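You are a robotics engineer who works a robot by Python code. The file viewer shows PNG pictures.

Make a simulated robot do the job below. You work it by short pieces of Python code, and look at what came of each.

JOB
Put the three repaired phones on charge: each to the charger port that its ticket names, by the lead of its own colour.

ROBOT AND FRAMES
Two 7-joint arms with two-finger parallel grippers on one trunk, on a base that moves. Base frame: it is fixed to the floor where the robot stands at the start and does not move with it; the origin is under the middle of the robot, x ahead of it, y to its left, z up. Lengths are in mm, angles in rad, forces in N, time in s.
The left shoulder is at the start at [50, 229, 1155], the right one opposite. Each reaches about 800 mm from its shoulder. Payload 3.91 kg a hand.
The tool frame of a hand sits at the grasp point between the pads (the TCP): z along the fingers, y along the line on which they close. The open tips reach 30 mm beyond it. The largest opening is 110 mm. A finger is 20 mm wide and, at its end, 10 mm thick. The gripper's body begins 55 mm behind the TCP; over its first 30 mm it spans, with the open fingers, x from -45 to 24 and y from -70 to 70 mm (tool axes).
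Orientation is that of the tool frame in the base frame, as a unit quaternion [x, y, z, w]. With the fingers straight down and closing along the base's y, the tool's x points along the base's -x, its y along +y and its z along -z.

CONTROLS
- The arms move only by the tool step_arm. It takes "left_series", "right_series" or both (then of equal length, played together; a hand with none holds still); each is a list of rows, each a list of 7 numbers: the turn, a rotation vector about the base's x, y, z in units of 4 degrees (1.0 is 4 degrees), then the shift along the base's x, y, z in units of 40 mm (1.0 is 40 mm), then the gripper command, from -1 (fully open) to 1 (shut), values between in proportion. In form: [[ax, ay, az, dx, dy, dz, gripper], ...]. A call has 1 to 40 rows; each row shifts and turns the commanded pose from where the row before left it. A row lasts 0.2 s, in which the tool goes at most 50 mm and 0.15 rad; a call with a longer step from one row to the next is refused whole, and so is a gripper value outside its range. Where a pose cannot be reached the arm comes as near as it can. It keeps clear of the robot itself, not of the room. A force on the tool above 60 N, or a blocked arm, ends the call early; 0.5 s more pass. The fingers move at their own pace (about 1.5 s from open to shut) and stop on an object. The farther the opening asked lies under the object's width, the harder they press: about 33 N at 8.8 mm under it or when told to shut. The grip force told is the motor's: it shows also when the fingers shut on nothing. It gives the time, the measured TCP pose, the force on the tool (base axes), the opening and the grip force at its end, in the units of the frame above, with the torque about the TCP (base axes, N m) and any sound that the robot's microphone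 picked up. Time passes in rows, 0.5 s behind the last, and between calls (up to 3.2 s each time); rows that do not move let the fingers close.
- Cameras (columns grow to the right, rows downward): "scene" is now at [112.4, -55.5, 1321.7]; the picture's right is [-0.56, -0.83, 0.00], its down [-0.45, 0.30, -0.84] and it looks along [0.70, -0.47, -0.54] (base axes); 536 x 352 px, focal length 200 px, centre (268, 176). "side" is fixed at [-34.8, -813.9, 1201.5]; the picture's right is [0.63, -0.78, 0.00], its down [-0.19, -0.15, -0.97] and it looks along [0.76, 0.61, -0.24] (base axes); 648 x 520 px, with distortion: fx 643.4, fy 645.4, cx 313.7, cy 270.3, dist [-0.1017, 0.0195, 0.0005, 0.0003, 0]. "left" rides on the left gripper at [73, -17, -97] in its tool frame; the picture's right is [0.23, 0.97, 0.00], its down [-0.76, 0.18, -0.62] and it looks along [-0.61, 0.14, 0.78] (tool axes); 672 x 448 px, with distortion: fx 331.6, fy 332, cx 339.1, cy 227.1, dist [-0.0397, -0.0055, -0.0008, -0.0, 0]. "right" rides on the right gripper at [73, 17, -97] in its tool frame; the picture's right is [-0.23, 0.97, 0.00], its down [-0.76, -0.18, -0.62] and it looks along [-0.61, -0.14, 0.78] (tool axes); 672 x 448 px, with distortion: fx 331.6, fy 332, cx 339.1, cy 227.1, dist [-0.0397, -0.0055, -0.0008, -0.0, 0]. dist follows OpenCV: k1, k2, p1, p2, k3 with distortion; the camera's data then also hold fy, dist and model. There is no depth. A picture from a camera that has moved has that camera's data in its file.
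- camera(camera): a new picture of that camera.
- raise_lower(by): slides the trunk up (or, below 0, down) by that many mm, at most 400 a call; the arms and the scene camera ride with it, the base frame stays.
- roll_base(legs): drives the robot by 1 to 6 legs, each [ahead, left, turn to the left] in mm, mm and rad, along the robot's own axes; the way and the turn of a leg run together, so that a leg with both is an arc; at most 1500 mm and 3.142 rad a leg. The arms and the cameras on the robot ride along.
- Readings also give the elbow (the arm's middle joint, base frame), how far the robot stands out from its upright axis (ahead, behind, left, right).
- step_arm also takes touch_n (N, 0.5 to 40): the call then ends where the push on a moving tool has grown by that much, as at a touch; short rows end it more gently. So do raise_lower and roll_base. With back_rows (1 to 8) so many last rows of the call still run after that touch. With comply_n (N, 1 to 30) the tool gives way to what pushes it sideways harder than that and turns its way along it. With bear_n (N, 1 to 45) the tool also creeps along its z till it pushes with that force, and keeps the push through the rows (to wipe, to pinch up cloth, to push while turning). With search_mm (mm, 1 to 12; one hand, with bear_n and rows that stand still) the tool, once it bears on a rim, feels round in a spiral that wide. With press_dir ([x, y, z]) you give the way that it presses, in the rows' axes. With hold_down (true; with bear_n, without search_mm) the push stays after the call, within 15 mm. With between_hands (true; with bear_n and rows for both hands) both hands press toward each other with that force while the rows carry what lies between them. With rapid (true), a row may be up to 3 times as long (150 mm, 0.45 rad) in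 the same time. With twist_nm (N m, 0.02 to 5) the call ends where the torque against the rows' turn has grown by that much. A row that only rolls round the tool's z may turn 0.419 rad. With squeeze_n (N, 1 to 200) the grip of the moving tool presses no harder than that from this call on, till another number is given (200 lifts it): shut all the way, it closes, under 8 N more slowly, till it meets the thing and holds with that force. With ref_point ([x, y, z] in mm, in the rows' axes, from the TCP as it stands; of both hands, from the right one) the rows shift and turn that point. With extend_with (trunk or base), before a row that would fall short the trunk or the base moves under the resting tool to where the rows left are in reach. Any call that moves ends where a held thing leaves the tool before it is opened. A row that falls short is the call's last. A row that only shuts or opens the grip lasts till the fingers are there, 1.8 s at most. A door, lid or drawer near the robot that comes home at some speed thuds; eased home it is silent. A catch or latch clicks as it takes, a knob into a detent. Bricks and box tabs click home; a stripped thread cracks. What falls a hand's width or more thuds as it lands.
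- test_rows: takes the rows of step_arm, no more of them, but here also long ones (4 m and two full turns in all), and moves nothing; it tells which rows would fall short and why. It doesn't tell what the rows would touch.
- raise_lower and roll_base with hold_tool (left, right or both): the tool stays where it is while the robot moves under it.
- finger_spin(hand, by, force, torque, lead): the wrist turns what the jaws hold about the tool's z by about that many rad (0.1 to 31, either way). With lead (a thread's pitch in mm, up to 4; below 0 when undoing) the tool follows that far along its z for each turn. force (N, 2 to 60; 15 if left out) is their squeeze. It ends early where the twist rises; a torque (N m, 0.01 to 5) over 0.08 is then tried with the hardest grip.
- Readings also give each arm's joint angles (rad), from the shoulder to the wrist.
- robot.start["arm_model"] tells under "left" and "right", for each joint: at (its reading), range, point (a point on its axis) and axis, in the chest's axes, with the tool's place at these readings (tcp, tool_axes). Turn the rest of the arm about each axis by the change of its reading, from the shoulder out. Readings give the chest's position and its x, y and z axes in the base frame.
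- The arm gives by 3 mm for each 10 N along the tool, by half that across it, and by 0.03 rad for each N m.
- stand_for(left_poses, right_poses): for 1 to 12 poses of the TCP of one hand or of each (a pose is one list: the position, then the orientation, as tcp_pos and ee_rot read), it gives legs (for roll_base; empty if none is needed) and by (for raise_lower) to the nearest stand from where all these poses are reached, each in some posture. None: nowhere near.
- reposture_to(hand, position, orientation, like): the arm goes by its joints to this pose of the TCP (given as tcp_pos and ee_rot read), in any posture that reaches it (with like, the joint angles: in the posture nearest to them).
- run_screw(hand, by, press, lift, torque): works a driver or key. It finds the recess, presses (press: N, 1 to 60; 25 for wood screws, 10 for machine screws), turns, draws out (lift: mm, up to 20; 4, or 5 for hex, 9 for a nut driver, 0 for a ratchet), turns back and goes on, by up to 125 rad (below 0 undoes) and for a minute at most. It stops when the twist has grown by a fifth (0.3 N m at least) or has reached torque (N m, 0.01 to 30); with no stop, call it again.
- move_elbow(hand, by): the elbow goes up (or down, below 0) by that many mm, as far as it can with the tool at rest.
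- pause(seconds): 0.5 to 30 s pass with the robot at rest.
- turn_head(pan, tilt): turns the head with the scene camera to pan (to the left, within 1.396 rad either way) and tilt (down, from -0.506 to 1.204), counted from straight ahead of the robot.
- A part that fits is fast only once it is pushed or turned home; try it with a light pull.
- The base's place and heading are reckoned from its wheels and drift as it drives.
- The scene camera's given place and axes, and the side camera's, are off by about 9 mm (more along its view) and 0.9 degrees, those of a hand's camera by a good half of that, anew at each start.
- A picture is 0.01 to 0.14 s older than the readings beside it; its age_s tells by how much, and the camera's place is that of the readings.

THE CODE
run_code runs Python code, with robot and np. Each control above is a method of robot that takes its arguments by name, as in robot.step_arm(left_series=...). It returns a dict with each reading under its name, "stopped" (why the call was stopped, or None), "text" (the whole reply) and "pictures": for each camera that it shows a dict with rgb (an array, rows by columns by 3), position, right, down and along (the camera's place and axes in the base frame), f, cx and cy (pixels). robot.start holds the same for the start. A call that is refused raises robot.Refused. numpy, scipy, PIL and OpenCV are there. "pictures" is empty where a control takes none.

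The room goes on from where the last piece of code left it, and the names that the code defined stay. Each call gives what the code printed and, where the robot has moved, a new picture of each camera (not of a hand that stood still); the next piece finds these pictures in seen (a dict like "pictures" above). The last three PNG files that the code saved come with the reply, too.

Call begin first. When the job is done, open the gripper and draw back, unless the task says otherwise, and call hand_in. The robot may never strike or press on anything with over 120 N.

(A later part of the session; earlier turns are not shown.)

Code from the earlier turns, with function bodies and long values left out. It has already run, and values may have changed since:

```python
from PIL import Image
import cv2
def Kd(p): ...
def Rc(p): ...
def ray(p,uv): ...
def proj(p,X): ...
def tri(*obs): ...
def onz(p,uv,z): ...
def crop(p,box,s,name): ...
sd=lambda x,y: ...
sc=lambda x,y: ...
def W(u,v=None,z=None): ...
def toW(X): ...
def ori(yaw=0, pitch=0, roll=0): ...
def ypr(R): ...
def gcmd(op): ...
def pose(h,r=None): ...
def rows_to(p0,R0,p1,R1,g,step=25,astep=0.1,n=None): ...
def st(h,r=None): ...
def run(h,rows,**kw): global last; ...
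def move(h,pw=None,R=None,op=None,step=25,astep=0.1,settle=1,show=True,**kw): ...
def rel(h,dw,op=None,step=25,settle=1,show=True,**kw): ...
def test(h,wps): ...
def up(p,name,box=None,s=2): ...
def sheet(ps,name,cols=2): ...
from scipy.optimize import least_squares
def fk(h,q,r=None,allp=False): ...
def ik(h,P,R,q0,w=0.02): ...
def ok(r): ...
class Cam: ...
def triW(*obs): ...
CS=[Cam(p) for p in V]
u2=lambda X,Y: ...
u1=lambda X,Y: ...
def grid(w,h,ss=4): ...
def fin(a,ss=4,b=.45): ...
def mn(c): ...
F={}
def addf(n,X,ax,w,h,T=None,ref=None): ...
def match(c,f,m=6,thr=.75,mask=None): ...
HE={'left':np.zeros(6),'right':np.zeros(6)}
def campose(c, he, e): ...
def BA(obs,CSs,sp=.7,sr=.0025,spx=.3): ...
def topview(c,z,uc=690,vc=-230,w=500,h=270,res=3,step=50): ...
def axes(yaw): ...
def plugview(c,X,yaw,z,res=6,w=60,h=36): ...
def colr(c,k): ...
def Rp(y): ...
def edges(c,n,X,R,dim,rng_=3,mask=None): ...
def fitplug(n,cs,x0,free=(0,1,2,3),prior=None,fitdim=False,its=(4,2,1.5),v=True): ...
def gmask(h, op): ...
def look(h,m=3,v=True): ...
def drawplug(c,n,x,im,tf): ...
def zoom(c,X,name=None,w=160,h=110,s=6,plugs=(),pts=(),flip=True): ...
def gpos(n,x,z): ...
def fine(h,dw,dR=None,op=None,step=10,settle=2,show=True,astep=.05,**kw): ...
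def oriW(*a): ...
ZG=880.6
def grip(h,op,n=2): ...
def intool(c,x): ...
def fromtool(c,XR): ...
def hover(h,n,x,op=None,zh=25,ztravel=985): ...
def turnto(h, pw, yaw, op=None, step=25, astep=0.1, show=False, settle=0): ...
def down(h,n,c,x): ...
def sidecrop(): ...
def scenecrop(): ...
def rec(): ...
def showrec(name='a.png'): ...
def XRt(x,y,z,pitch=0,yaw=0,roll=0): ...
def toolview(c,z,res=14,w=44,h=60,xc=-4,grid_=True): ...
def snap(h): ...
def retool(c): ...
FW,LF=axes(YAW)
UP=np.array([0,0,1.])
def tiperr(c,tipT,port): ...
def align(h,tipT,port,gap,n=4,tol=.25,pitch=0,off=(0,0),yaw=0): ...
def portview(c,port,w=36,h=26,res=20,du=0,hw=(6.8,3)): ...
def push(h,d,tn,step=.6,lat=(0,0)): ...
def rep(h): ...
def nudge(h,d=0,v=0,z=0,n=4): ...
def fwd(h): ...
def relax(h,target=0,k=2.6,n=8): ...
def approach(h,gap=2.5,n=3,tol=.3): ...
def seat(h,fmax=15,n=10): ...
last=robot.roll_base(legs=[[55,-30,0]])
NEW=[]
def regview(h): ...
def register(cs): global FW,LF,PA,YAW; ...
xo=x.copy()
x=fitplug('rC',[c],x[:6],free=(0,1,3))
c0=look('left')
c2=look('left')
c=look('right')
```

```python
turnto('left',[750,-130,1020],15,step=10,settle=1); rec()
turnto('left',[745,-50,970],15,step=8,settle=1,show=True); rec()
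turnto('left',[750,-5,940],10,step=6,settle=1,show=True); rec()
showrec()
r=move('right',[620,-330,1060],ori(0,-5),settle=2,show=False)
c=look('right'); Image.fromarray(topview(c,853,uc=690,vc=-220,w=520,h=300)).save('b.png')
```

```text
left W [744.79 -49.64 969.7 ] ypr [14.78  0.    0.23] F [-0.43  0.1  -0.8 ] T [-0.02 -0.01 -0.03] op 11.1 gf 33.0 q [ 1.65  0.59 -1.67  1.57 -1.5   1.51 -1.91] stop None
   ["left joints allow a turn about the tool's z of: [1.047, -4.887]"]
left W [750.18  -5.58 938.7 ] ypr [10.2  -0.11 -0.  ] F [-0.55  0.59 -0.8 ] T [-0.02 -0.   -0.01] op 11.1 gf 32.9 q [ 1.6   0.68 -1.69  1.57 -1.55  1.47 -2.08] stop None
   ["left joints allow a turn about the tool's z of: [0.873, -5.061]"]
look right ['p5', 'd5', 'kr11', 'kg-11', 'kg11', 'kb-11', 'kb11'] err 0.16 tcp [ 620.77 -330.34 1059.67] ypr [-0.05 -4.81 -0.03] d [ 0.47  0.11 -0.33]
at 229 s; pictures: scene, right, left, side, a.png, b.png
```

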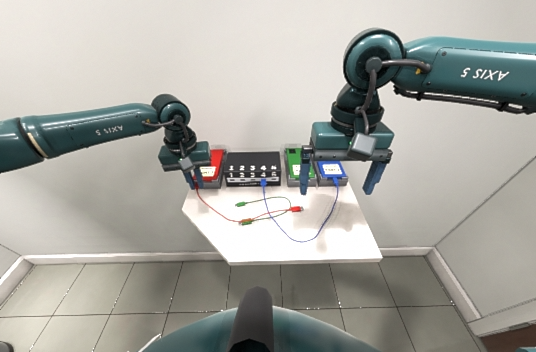

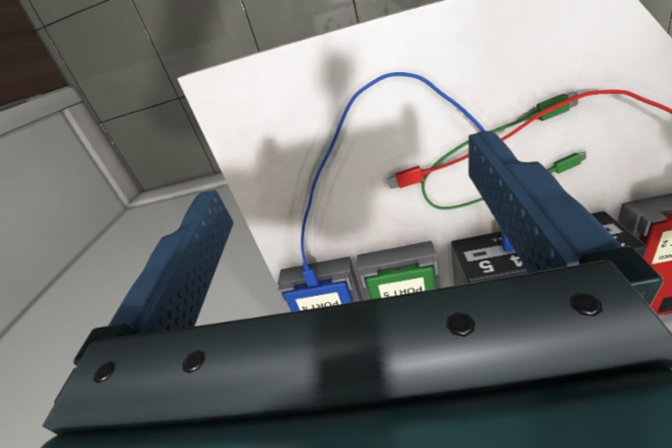

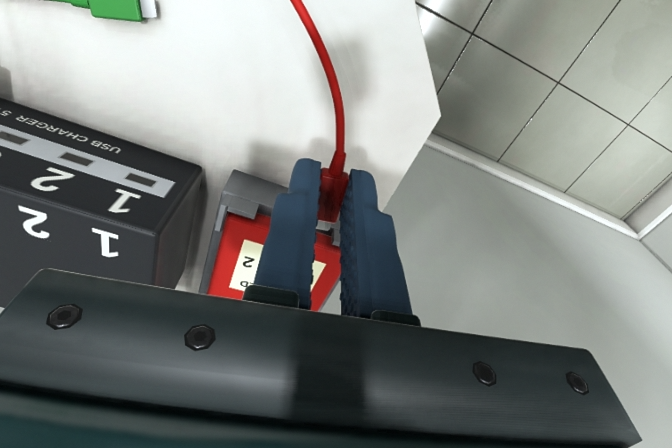

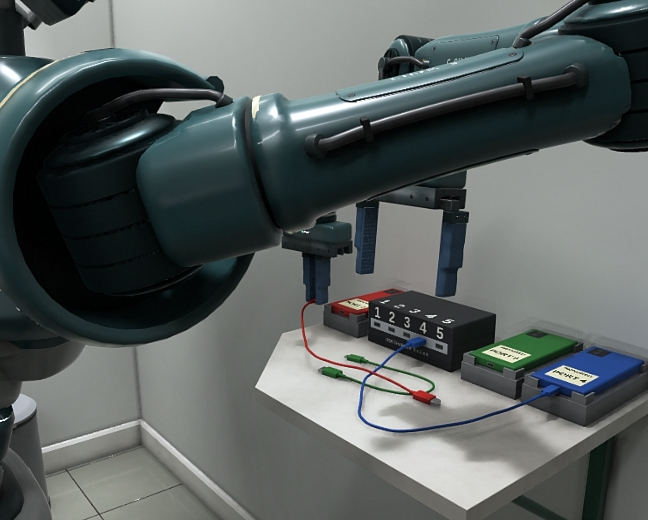

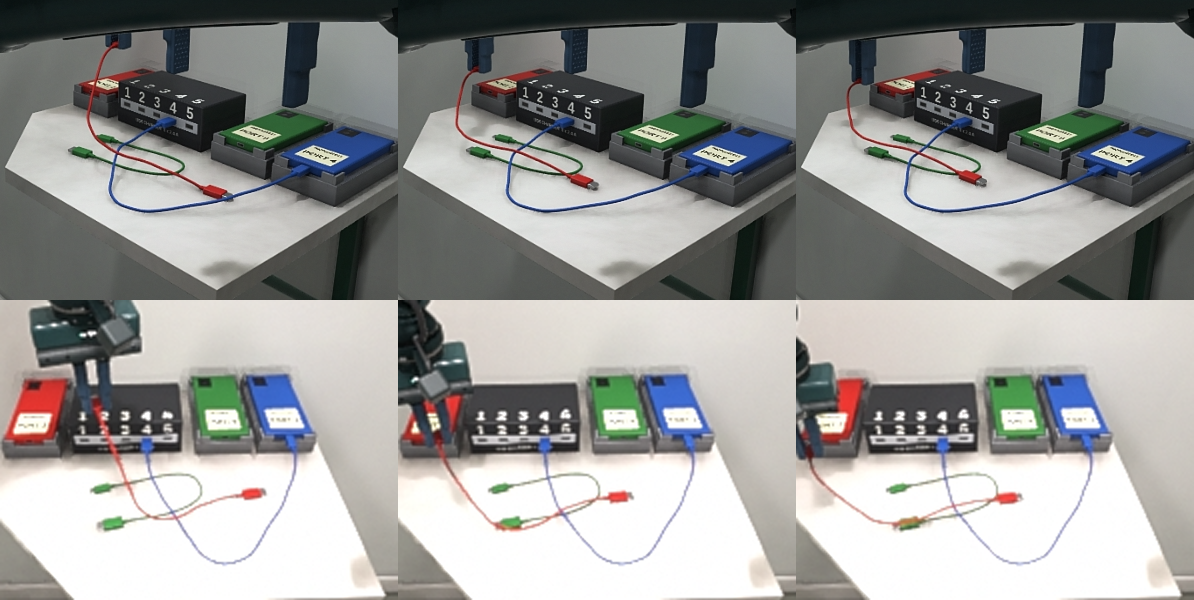

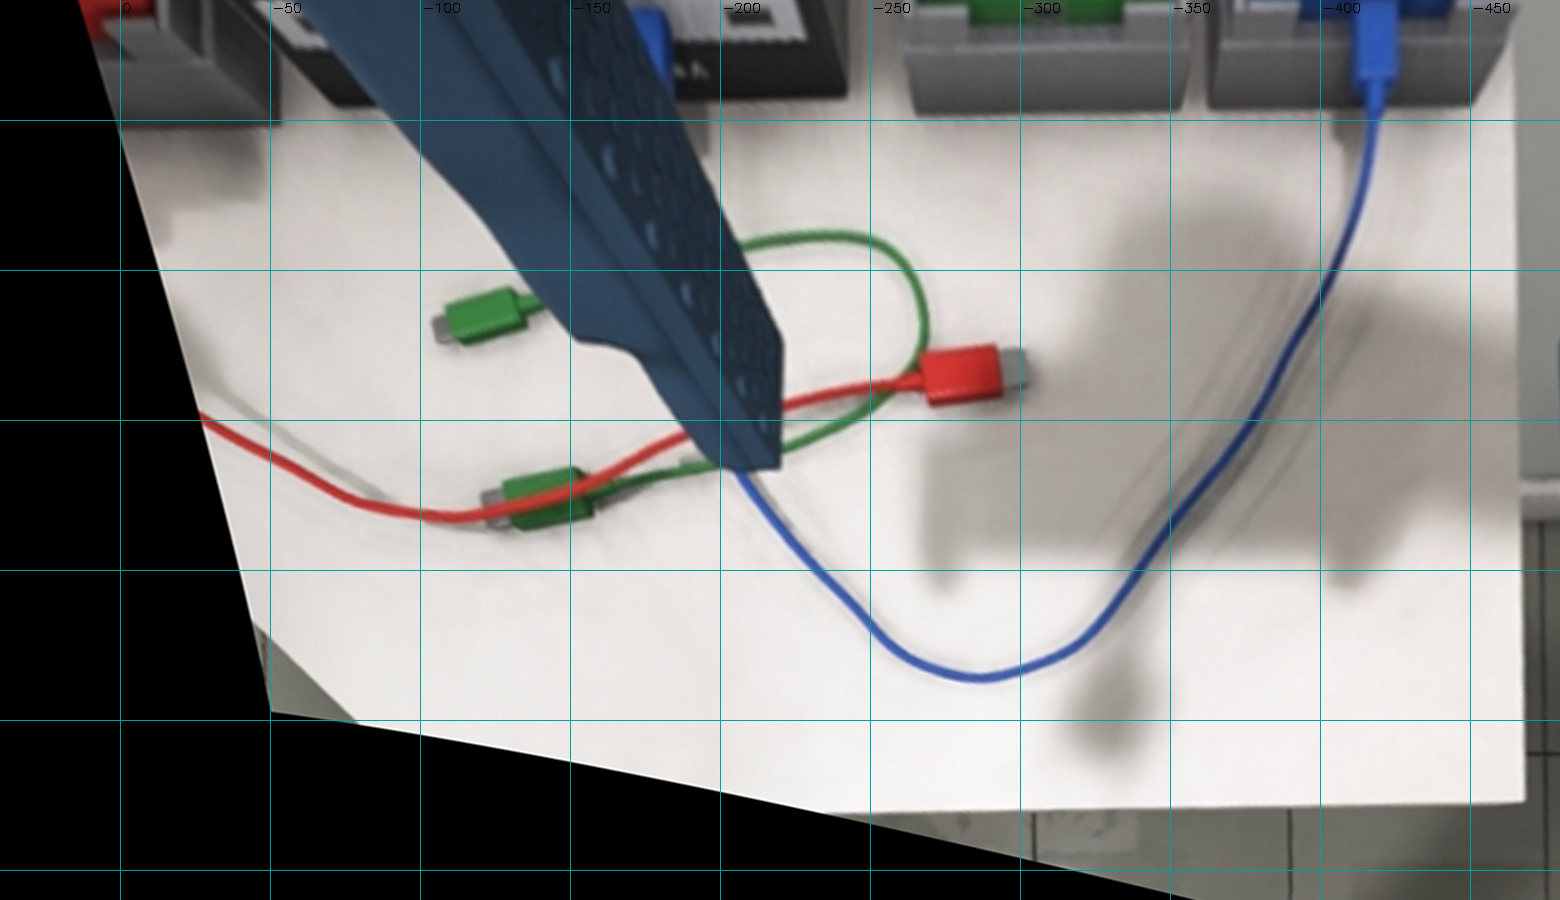

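```python
turnto('left',[765,-9,911.5],1,step=8,settle=2,show=True)
tipT=np.array([-22.8,0.5,26.0]); PORT='red'
c=approach('left',gap=2.0); print([o[0] for o in c.ob])
Image.fromarray(np.hstack([portview(c,PORT),toolview(c,22.6)[:520]])).save('b.png')
```

```text
left W [766.75  -6.66 911.6 ] ypr [ 1.   -0.11 -0.01] F [-0.13 -0.75 -0.2 ] T [0.   0.   0.02] op 11.1 gf 32.6 q [ 1.55  0.63 -1.71  1.47 -1.57  1.42 -2.29] stop None
   ["left joints allow a turn about the tool's z of: [0.698, -5.236]"]
tip [-5.47 -0.46 -0.02] ypr [ 0.96 -0.17 -0.12] 4 F [ 0.23 -1.08  1.  ] T [-0.    0.01  0.02] op 11.1 | stop:  []
tip [-3.78 -0.03  0.05] ypr [ 0.94 -0.17 -0.11] 4 F [-0.34 -0.79  0.  ] T [-0.01 -0.02 -0.02] op 11.1 | stop:  []
tip [-2.35 -0.16 -0.04] ypr [ 1.04 -0.16 -0.1 ] 4 F [-0.38 -1.1   0.5 ] T [-0.02  0.01 -0.01] op 11.1 | stop:  []
['p1', 'd1', 'p2', 'x1']
at 234 s; pictures: scene, left, side, b.png
```

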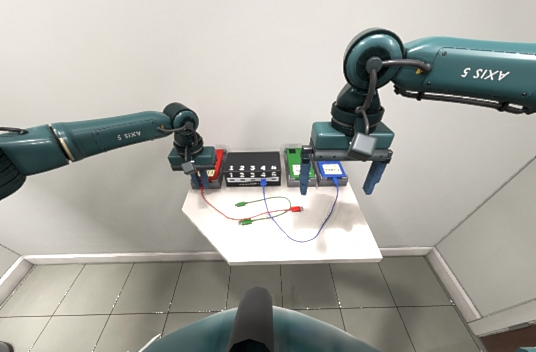

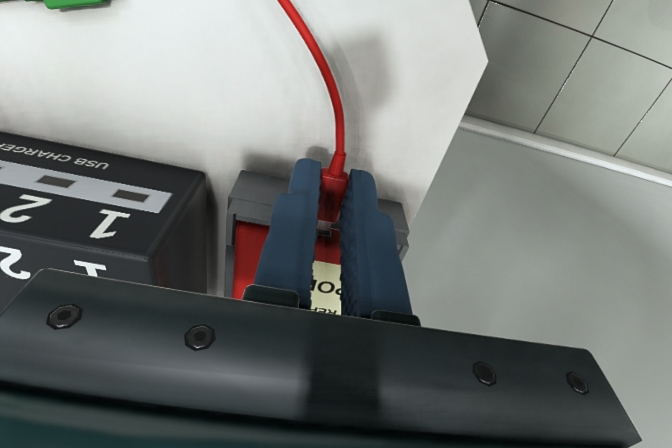

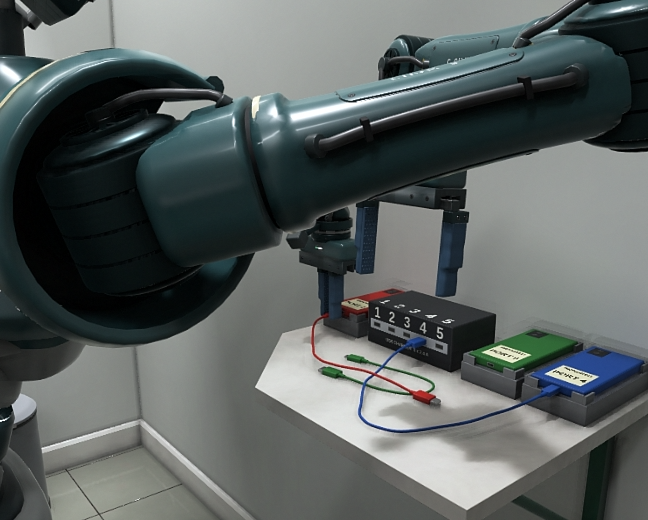

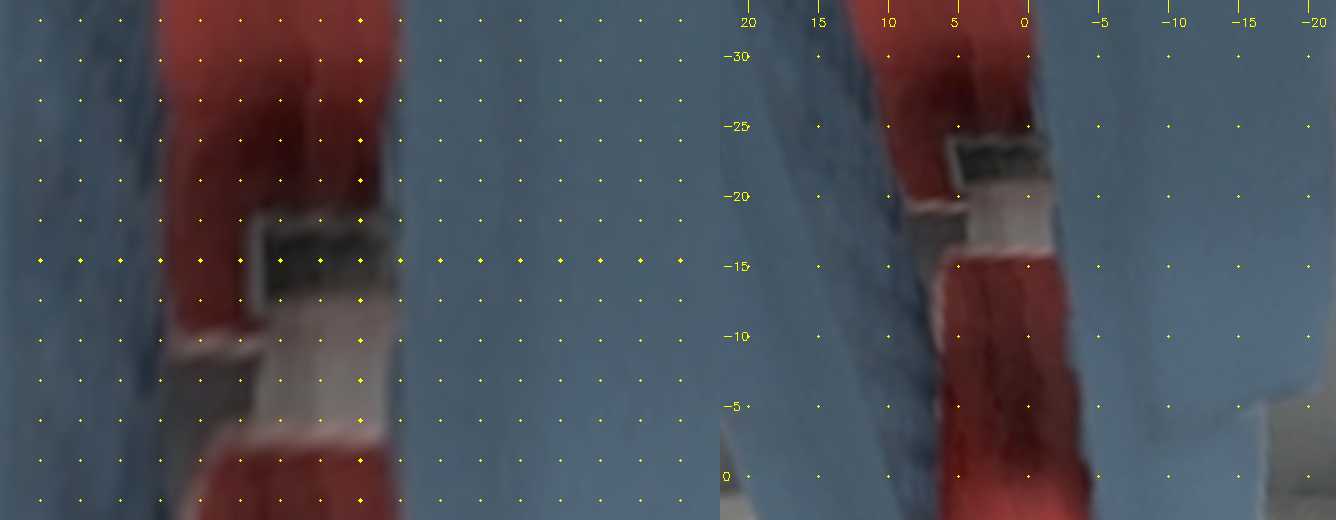

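```python
def enter(h,n=7):
    ims=[]
    for i in range(n):
        c=nudge(h,1.2,n=3); ims.append(portview(c,PORT,res=16)); e=tiperr(c,tipT,PORT)
        f=np.linalg.norm(last[h+'_contact_force'])
        if (f>6 and e[0]<1.0) or f>9 or e[0]>2.2: break
    Image.fromarray(np.hstack(ims[-3:])).save('a.png'); return c
c=enter('left')
```

```text
tip [-1.08  0.16  0.49] ypr [ 0.99 -0.13 -0.08] 4 F [-0.54 -0.32 -0.7 ] T [0.02 0.01 0.02] op 11.1 | stop:  []
tip [-0.33  0.02  0.32] ypr [ 0.99 -0.18 -0.03] 4 F [-1.87  0.62  0.9 ] T [-0.02  0.05  0.02] op 11.1 | stop:  []
tip [ 1.05 -0.14 -0.02] ypr [ 0.91 -0.31 -0.12] 4 F [-4.15 -0.69 -0.1 ] T [0.03 0.12 0.03] op 11.1 | stop:  []
tip [ 1.21 -0.15  0.  ] ypr [ 0.91 -0.37 -0.1 ] 4 F [-4.6   0.44  0.8 ] T [0.02 0.12 0.  ] op 11.1 | stop:  []
tip [ 1.86 -0.25  0.19] ypr [ 1.   -0.61 -0.01] 4 F [-6.65  1.43  0.9 ] T [0.05 0.14 0.03] op 11.1 | stop:  []
tip [ 2.1 -0.3  0.2] ypr [ 1.02 -0.68  0.01] 4 F [-7.59  1.02  0.3 ] T [0.05 0.19 0.04] op 11.1 | stop:  []
tip [ 2.69 -0.33  0.24] ypr [ 1.01 -0.85  0.04] 4 F [-10.1   1.3   1.4] T [0.03 0.21 0.03] op 11.1 | stop:  []
at 243 s; pictures: scene, left, side, a.png
```

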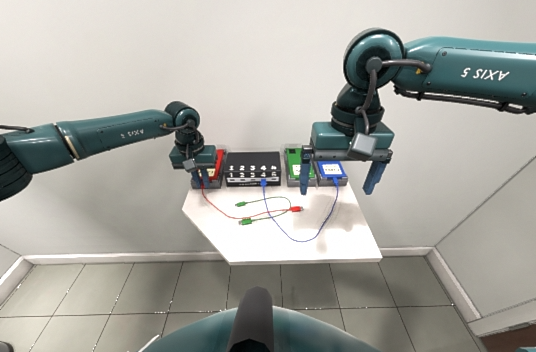

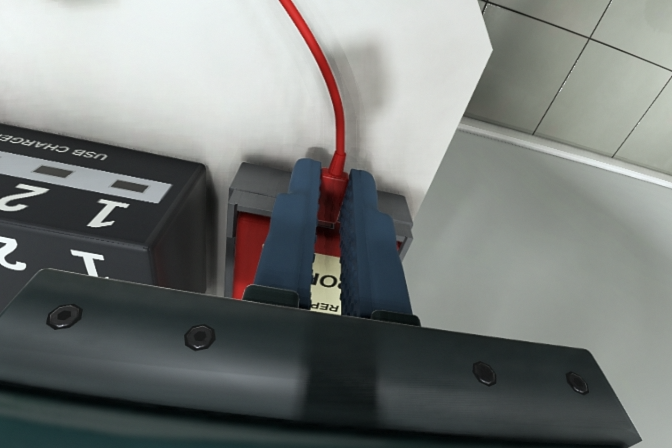

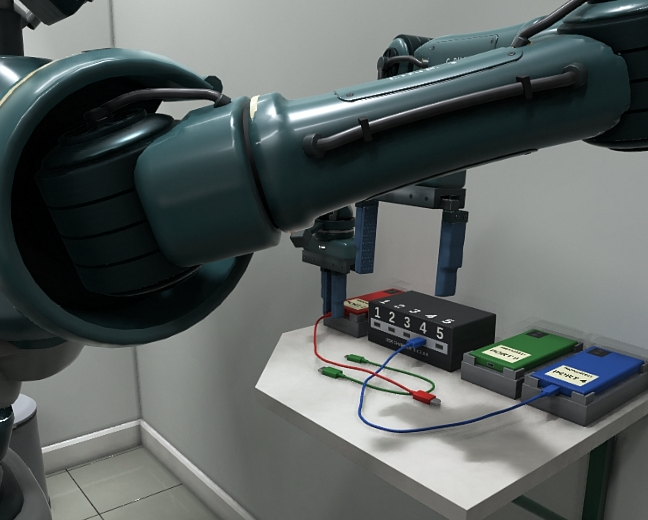

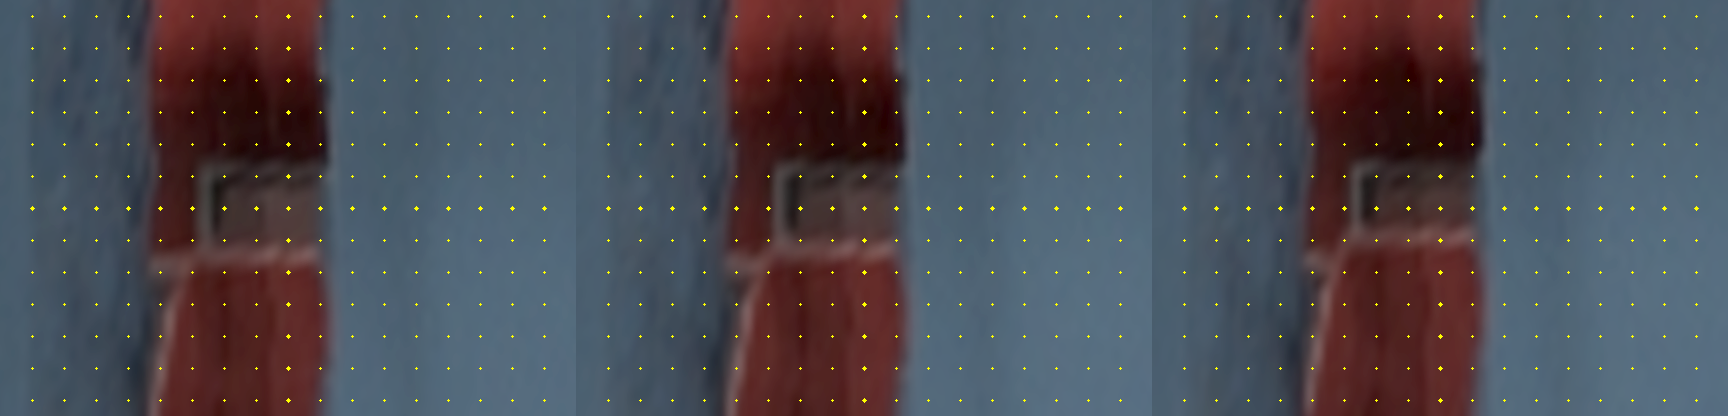

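```python
c=seat('left',14.5)
```

```text
tip [ 3.49 -0.33  0.03] ypr [ 0.98 -0.9   0.02] 4 F [-11.     2.64   2.  ] T [ 0.06  0.28 -0.01] op 11.1 | stop:  []
tip [ 5.58 -0.19  0.19] ypr [ 0.94 -0.66 -0.02] 4 F [-8.25  0.78  0.1 ] T [0.05 0.15 0.02] op 11.1 | stop:  ['heard: snap']
tip [6.26 0.   0.57] ypr [ 0.92 -0.79  0.05] 4 F [-9.04  1.12  1.2 ] T [0.01 0.2  0.04] op 11.1 | stop:  []
tip [6.27 0.02 0.57] ypr [ 0.92 -0.94  0.05] 4 F [-12.05   1.8    1.5 ] T [0.06 0.24 0.06] op 11.1 | stop:  []
tip [ 6.57 -0.19  0.22] ypr [ 0.89 -1.18  0.03] 4 F [-14.12   1.45   0.6 ] T [0.   0.33 0.01] op 11.1 | stop:  []
tip [ 6.48 -0.1   0.41] ypr [ 0.9  -1.51  0.14] 4 F [-18.45   2.05   2.6 ] T [0.06 0.48 0.05] op 11.1 | stop:  []
at 251 s; pictures: scene, left, side, a.png
```

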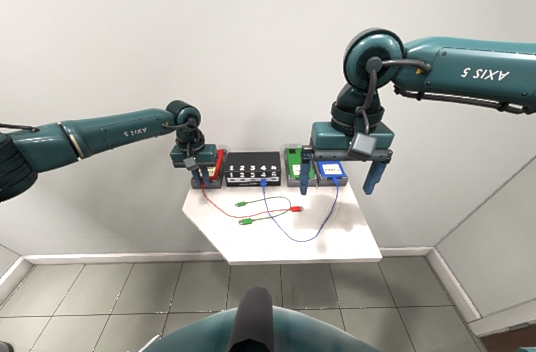

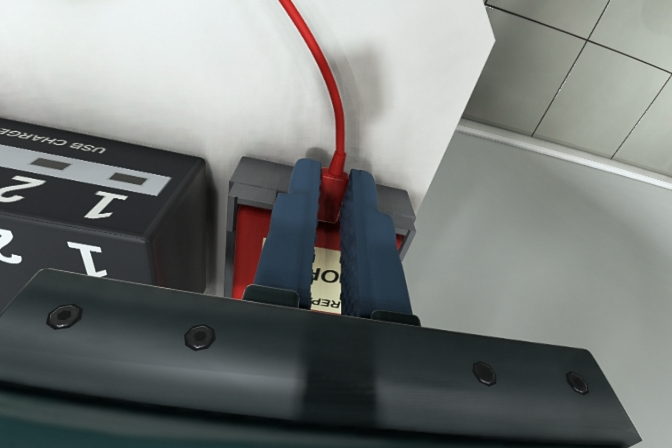

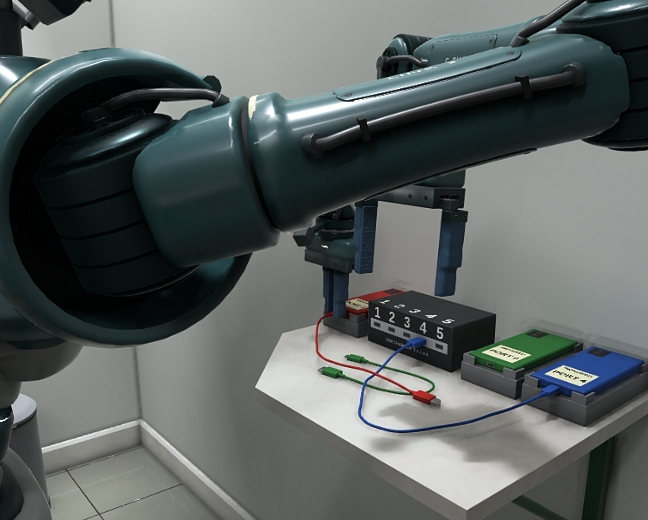

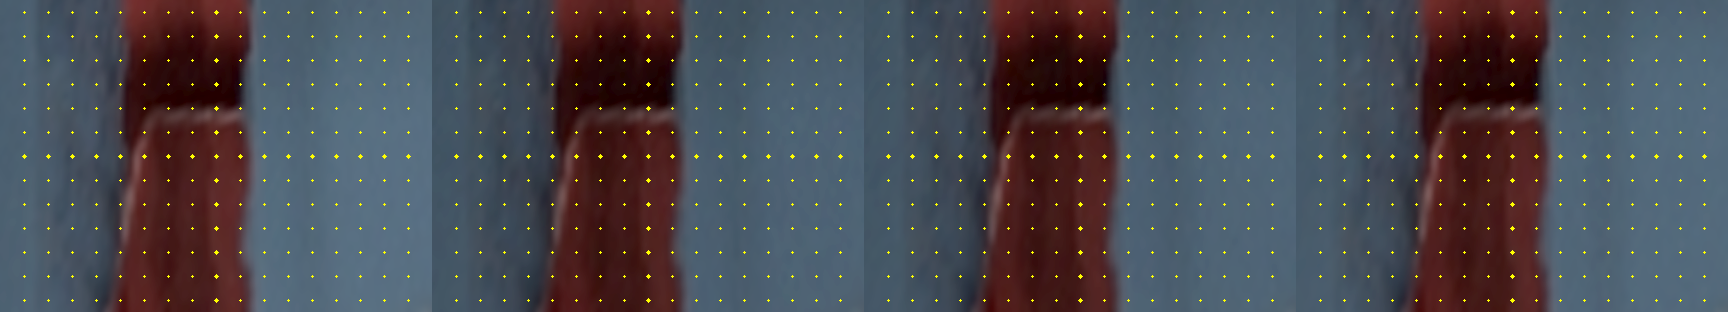

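```python
relax('left',1.2)
r=grip('left',22,2)
r=fine('left',[-4,0,2],show=False,settle=0)
r=fine('left',[-6,0,35],step=10,show=False)
c=look('left'); zoom(c,F['red']['X'],'b.png')
r=move('left',[700,-60,1040],ori(0,0),op=110,settle=2,show=False); cl=look('left')
r=move('left',[620,110,1080],ori(0,0),settle=0,show=False)
r=move('right',[690,-300,1000],ori(0,0),settle=2,show=False); cr=look('right')
r=move('right',[730,-290,950],ori(0,28),settle=2,show=False); cr2=look('right')
Image.fromarray(topview(cr,853,uc=690,vc=-220,w=520,h=300)).save('a.png')
```

```text
tip [ 6.48 -0.21  0.22] ypr [ 0.97 -0.96  0.02] 4 F [-11.39   1.12   0.8 ] T [0.01 0.29 0.03] op 11.1 | stop:  []
tip [ 6.61 -0.26  0.11] ypr [ 0.95 -0.41 -0.07] 4 F [-4.84  1.1   0.1 ] T [0.   0.12 0.03] op 11.1 | stop:  []
tip [ 6.27 -0.03  0.64] ypr [ 0.98 -0.11 -0.03] 4 F [-1.01  0.91  0.1 ] T [-0.02  0.06 -0.01] op 11.1 | stop:  []
tip [ 5.65 -0.13  0.51] ypr [ 1.    0.01 -0.09] 4 F [ 2.6  -0.67 -0.4 ] T [-0.02 -0.05 -0.02] op 11.1 | stop:  []
tip [ 5.65 -0.12  0.52] ypr [ 1.    0.02 -0.08] 4 F [ 2.1  -1.18  0.  ] T [-0.07 -0.07  0.01] op 11.1 | stop:  []
left W [785.97  -8.98 909.3 ] ypr [ 1.    0.01 -0.11] F [-0.14  0.17  0.3 ] T [-0.01 -0.02  0.02] op 22.0 gf 0.0 q [ 1.54  0.59 -1.7   1.37 -1.57  1.43 -2.35] stop None
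   ["left joints allow a turn about the tool's z of: [0.524, -5.236]"]
look left ['p1', 'd1', 't1', 'p2', 'd2', 't2', 'p3', 'x1', 'x2'] err 0.07 tcp [774.82  -9.28 947.81] ypr [ 0.95  0.04 -0.07] d [0.36 0.45 0.24]
look left ['p1', 'd1', 't1', 'p2', 'd2', 't2', 'kr-1-1', 'kr-11', 'kr1-1', 'kr11', 'kg-11', 'kg1-1'] err 0.09 tcp [ 700.27  -59.93 1040.97] ypr [ 0.    0.1  -0.09] d [-0.36 -0.6   0.05]
look right ['p1', 'd1', 'p5', 'd5', 'green', 'kg-11', 'kg11', 'kb-11', 'kb11'] err 0.09 tcp [ 689.47 -300.18  999.8 ] ypr [-0.01 -0.17 -0.1 ] d [-0.63  0.3   0.5 ]
look right ['p2', 'd2', 't2', 'p3', 'x1', 'x2', 'green', 'kg-1-1', 'kg-11', 'kg1-1', 'kg11', 'kb-1-1'] err 0.1 tcp [ 729.23 -289.82  950.98] ypr [-0.13 28.29  0.18] d [-0.04 -0.04  0.69]
at 268 s; pictures: scene, right, left, side, b.png, a.png
```

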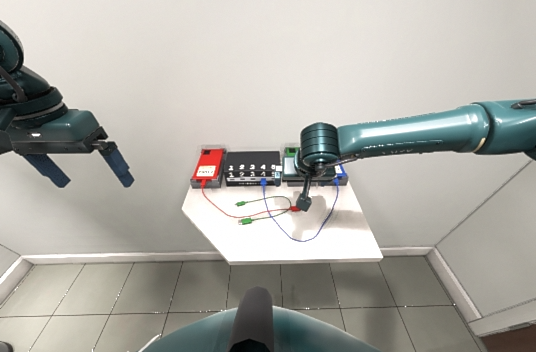

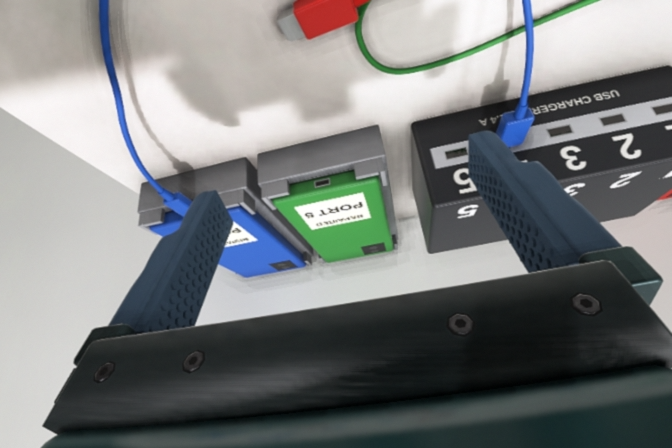

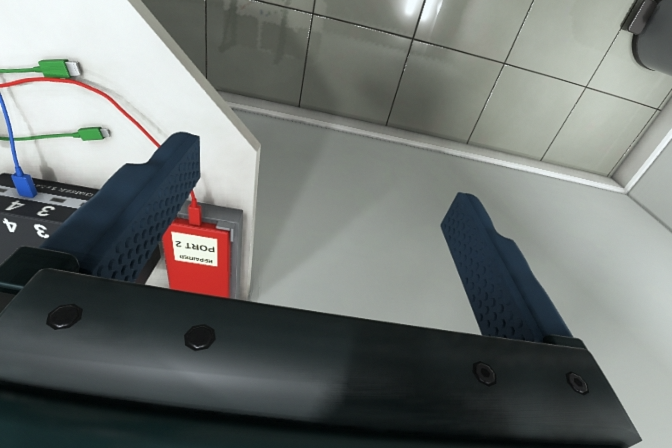

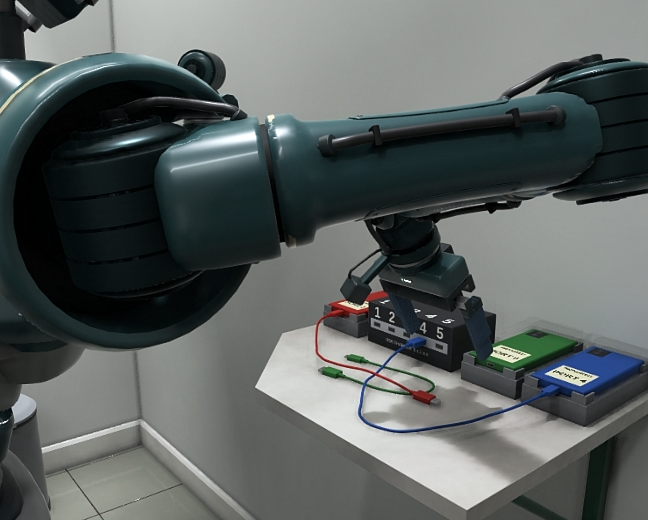

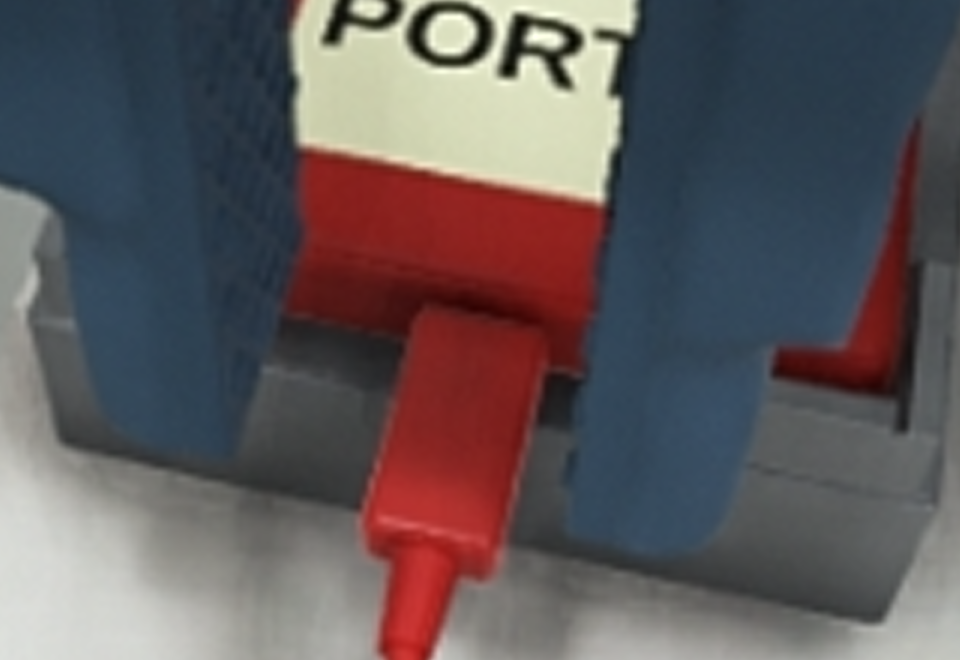

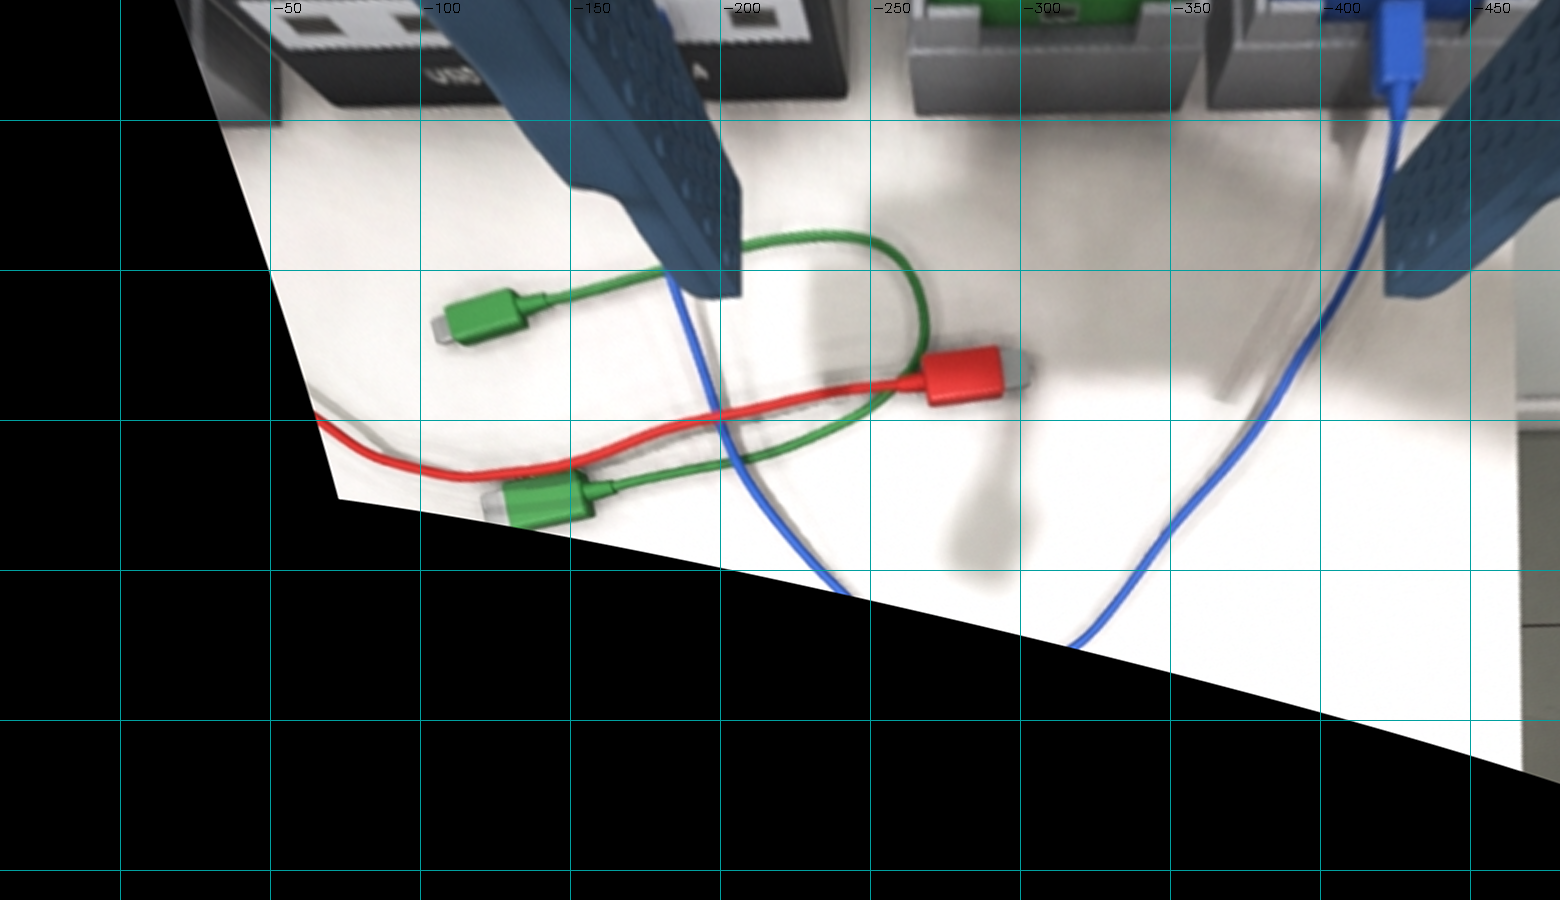

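```python
def reloc(c,keep):
    ob=[o for o in c.ob if keep(o[0])]; P=np.array([F[o[0]]['X'] for o in ob]);uv=np.array([o[1] for o in ob])
    def f(e):
        R_,C_=campose(c,HE[c.name],e); d=(c.proj(P,R_,C_)-uv).ravel()/.12
        return np.r_[d,e[:3]/.002,e[3:]/.6]
    c.e=least_squares(f,c.e).x; retool(c)
for c_,k in [(cl,'kr'),(cr,'kb'),(cr2,'kb')]:
    reloc(c_,lambda n:not n.startswith(k))
    print(k,[(n,a[2]) for n in F if n.startswith(k) for a in [match(c_,F[n],3,.8)] if a])
def seatview(c,port,zt=3.4,res=14):
    im=c.ortho(F[port]['X']+UP*zt-FW*10,-LF,-FW,30,50,res).copy(); im=np.clip(255*(im/255.)**.7,0,255).astype(np.uint8)
    for d in range(-32,15,2):
        y=int(round((25-(d+10))*res)); cv2.line(im,(0,y),(25 if d%10 else 50,y),(255,255,0),1)
        for xx in (90,330): cv2.circle(im,(xx,y),1,(255,255,0),-1)
        if d%10==0: cv2.putText(im,str(d),(52,y+4),0,.4,(255,255,0),1)
    return im
Image.fromarray(np.hstack([seatview(cl,'red'),seatview(CS[-4],'red'),seatview(cr,'blue'),seatview(NEW[5],'p4',3.8)])).save('a.png')
```

```text
kr [('kr-1-1', array([-0.22, -0.14,  0.  ])), ('kr-11', array([-0.3, -0.3,  0. ])), ('kr1-1', array([-0.34, -0.17,  0.  ])), ('kr11', array([-0.27, -0.16,  0.  ]))]
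kb [('kb-11', array([-0.38,  0.31,  0.  ])), ('kb11', array([-0.18,  0.25,  0.  ]))]
kb [('kb-1-1', array([-0.44,  0.14,  0.  ]))]
at 268 s; pictures: a.png
```

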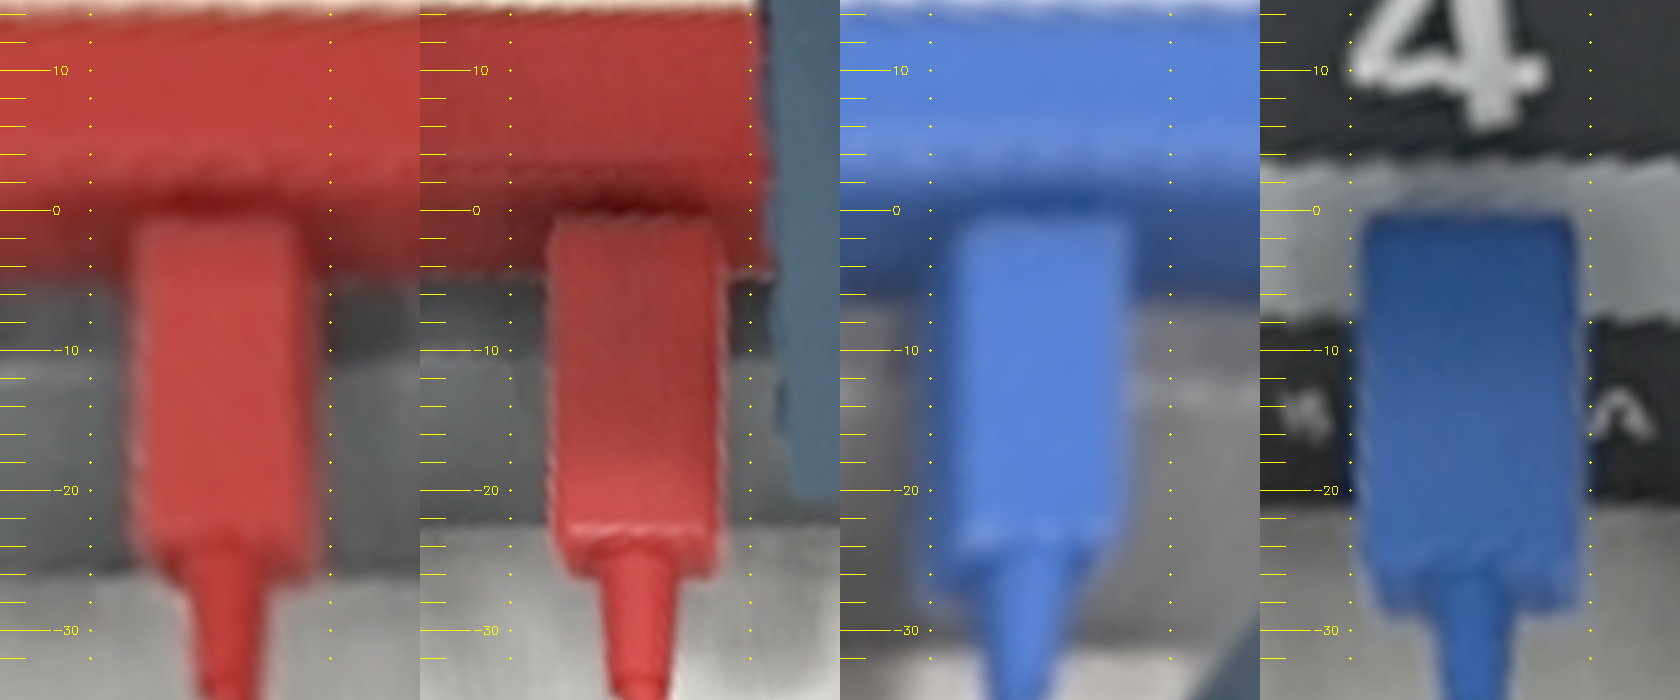

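```python
r=move('right',[730,-290,940],ori(0,12),settle=2,show=False); cr3=look('right')
x=fitplug('rA',[cr,cr2,cr3],[714.5,-280,856,-86,-5,0],free=range(6),its=(4,2,1.5))
Image.fromarray(np.hstack([zoom(k,x[:3],w=110,h=70,s=6,plugs=[('rA',x)]) for k in (cr,cr3)])).save('a.png')
test('right',[(gpos('rA',x,985),ori(-86)),(gpos('rA',x,880),ori(-86)),([700,-200,980],ori(-43)),([750,-125,930],ori(0)),([796,-126,911],ori(1))])
```

```text
look right ['p2', 'x1', 'green', 'kg-1-1', 'kg-11', 'kg1-1', 'kg11', 'kb-1-1', 'kb-11'] err 0.12 tcp [ 730.78 -291.47  940.2 ] ypr [-0.13 11.87  0.16] d [0.98 0.38 0.17]
rA [ 712.82 -280.84  857.33  -82.09   -1.29  -16.13   25.     15.4     7.6 ] views 2 pts 150 rms 0.26
every row is in reach
at 269 s; pictures: scene, right, side, a.png
```

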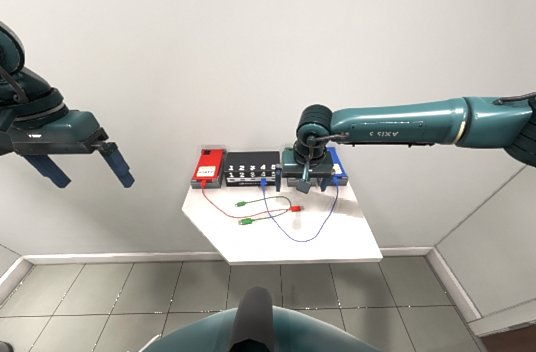

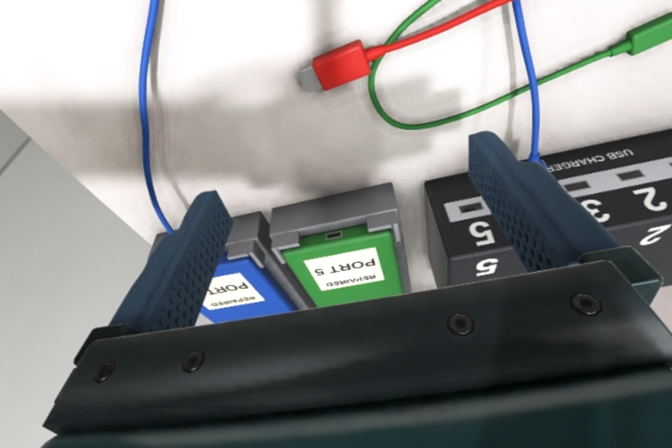

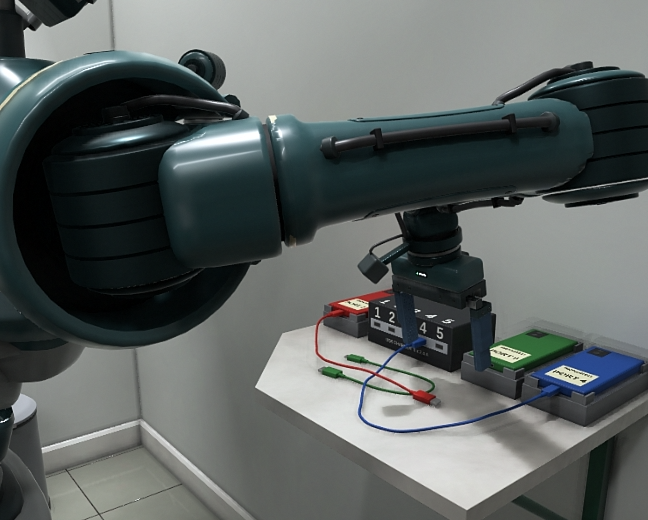

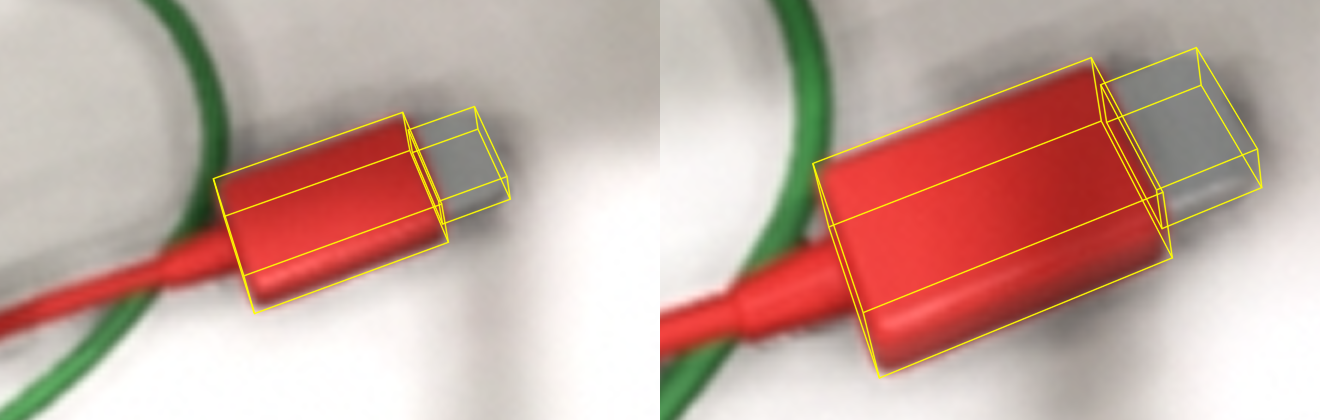

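```python
x[3]=-83; x[:2]=[713.5,-280.5]
r=move('right',[712,-280,1000],ori(0,0),op=30,show=False)
c,x1=hover('right','rA',x,op=28,zh=22)
x=fitplug('rA',[cr,cr3,c],[713.5,-280.5,856,-83,-5,0],free=range(6),its=(3,2,1.5))
Image.fromarray(np.hstack([zoom(k,x[:3],w=100,h=110,s=6,plugs=[('rA',x)]) for k in (cr3,c)]+[zoom(c,x[:3],w=100,h=110,s=6)])).save('a.png')
```

```text
look right ['green', 'kg-11'] err 0.21 tcp [ 713.14 -276.47  902.38] ypr [-82.99   0.28   0.11] d [0.16 0.92 0.22]
rA [ 713.2  -281.47  855.    -81.59    0.      0.     25.     15.4     7.6 ] views 1 pts 84 rms 0.24
rA [ 713.09 -280.88  856.42  -81.97   -1.94  -10.18   25.     15.4     7.6 ] views 3 pts 231 rms 0.36
at 275 s; pictures: scene, right, side, a.png
```

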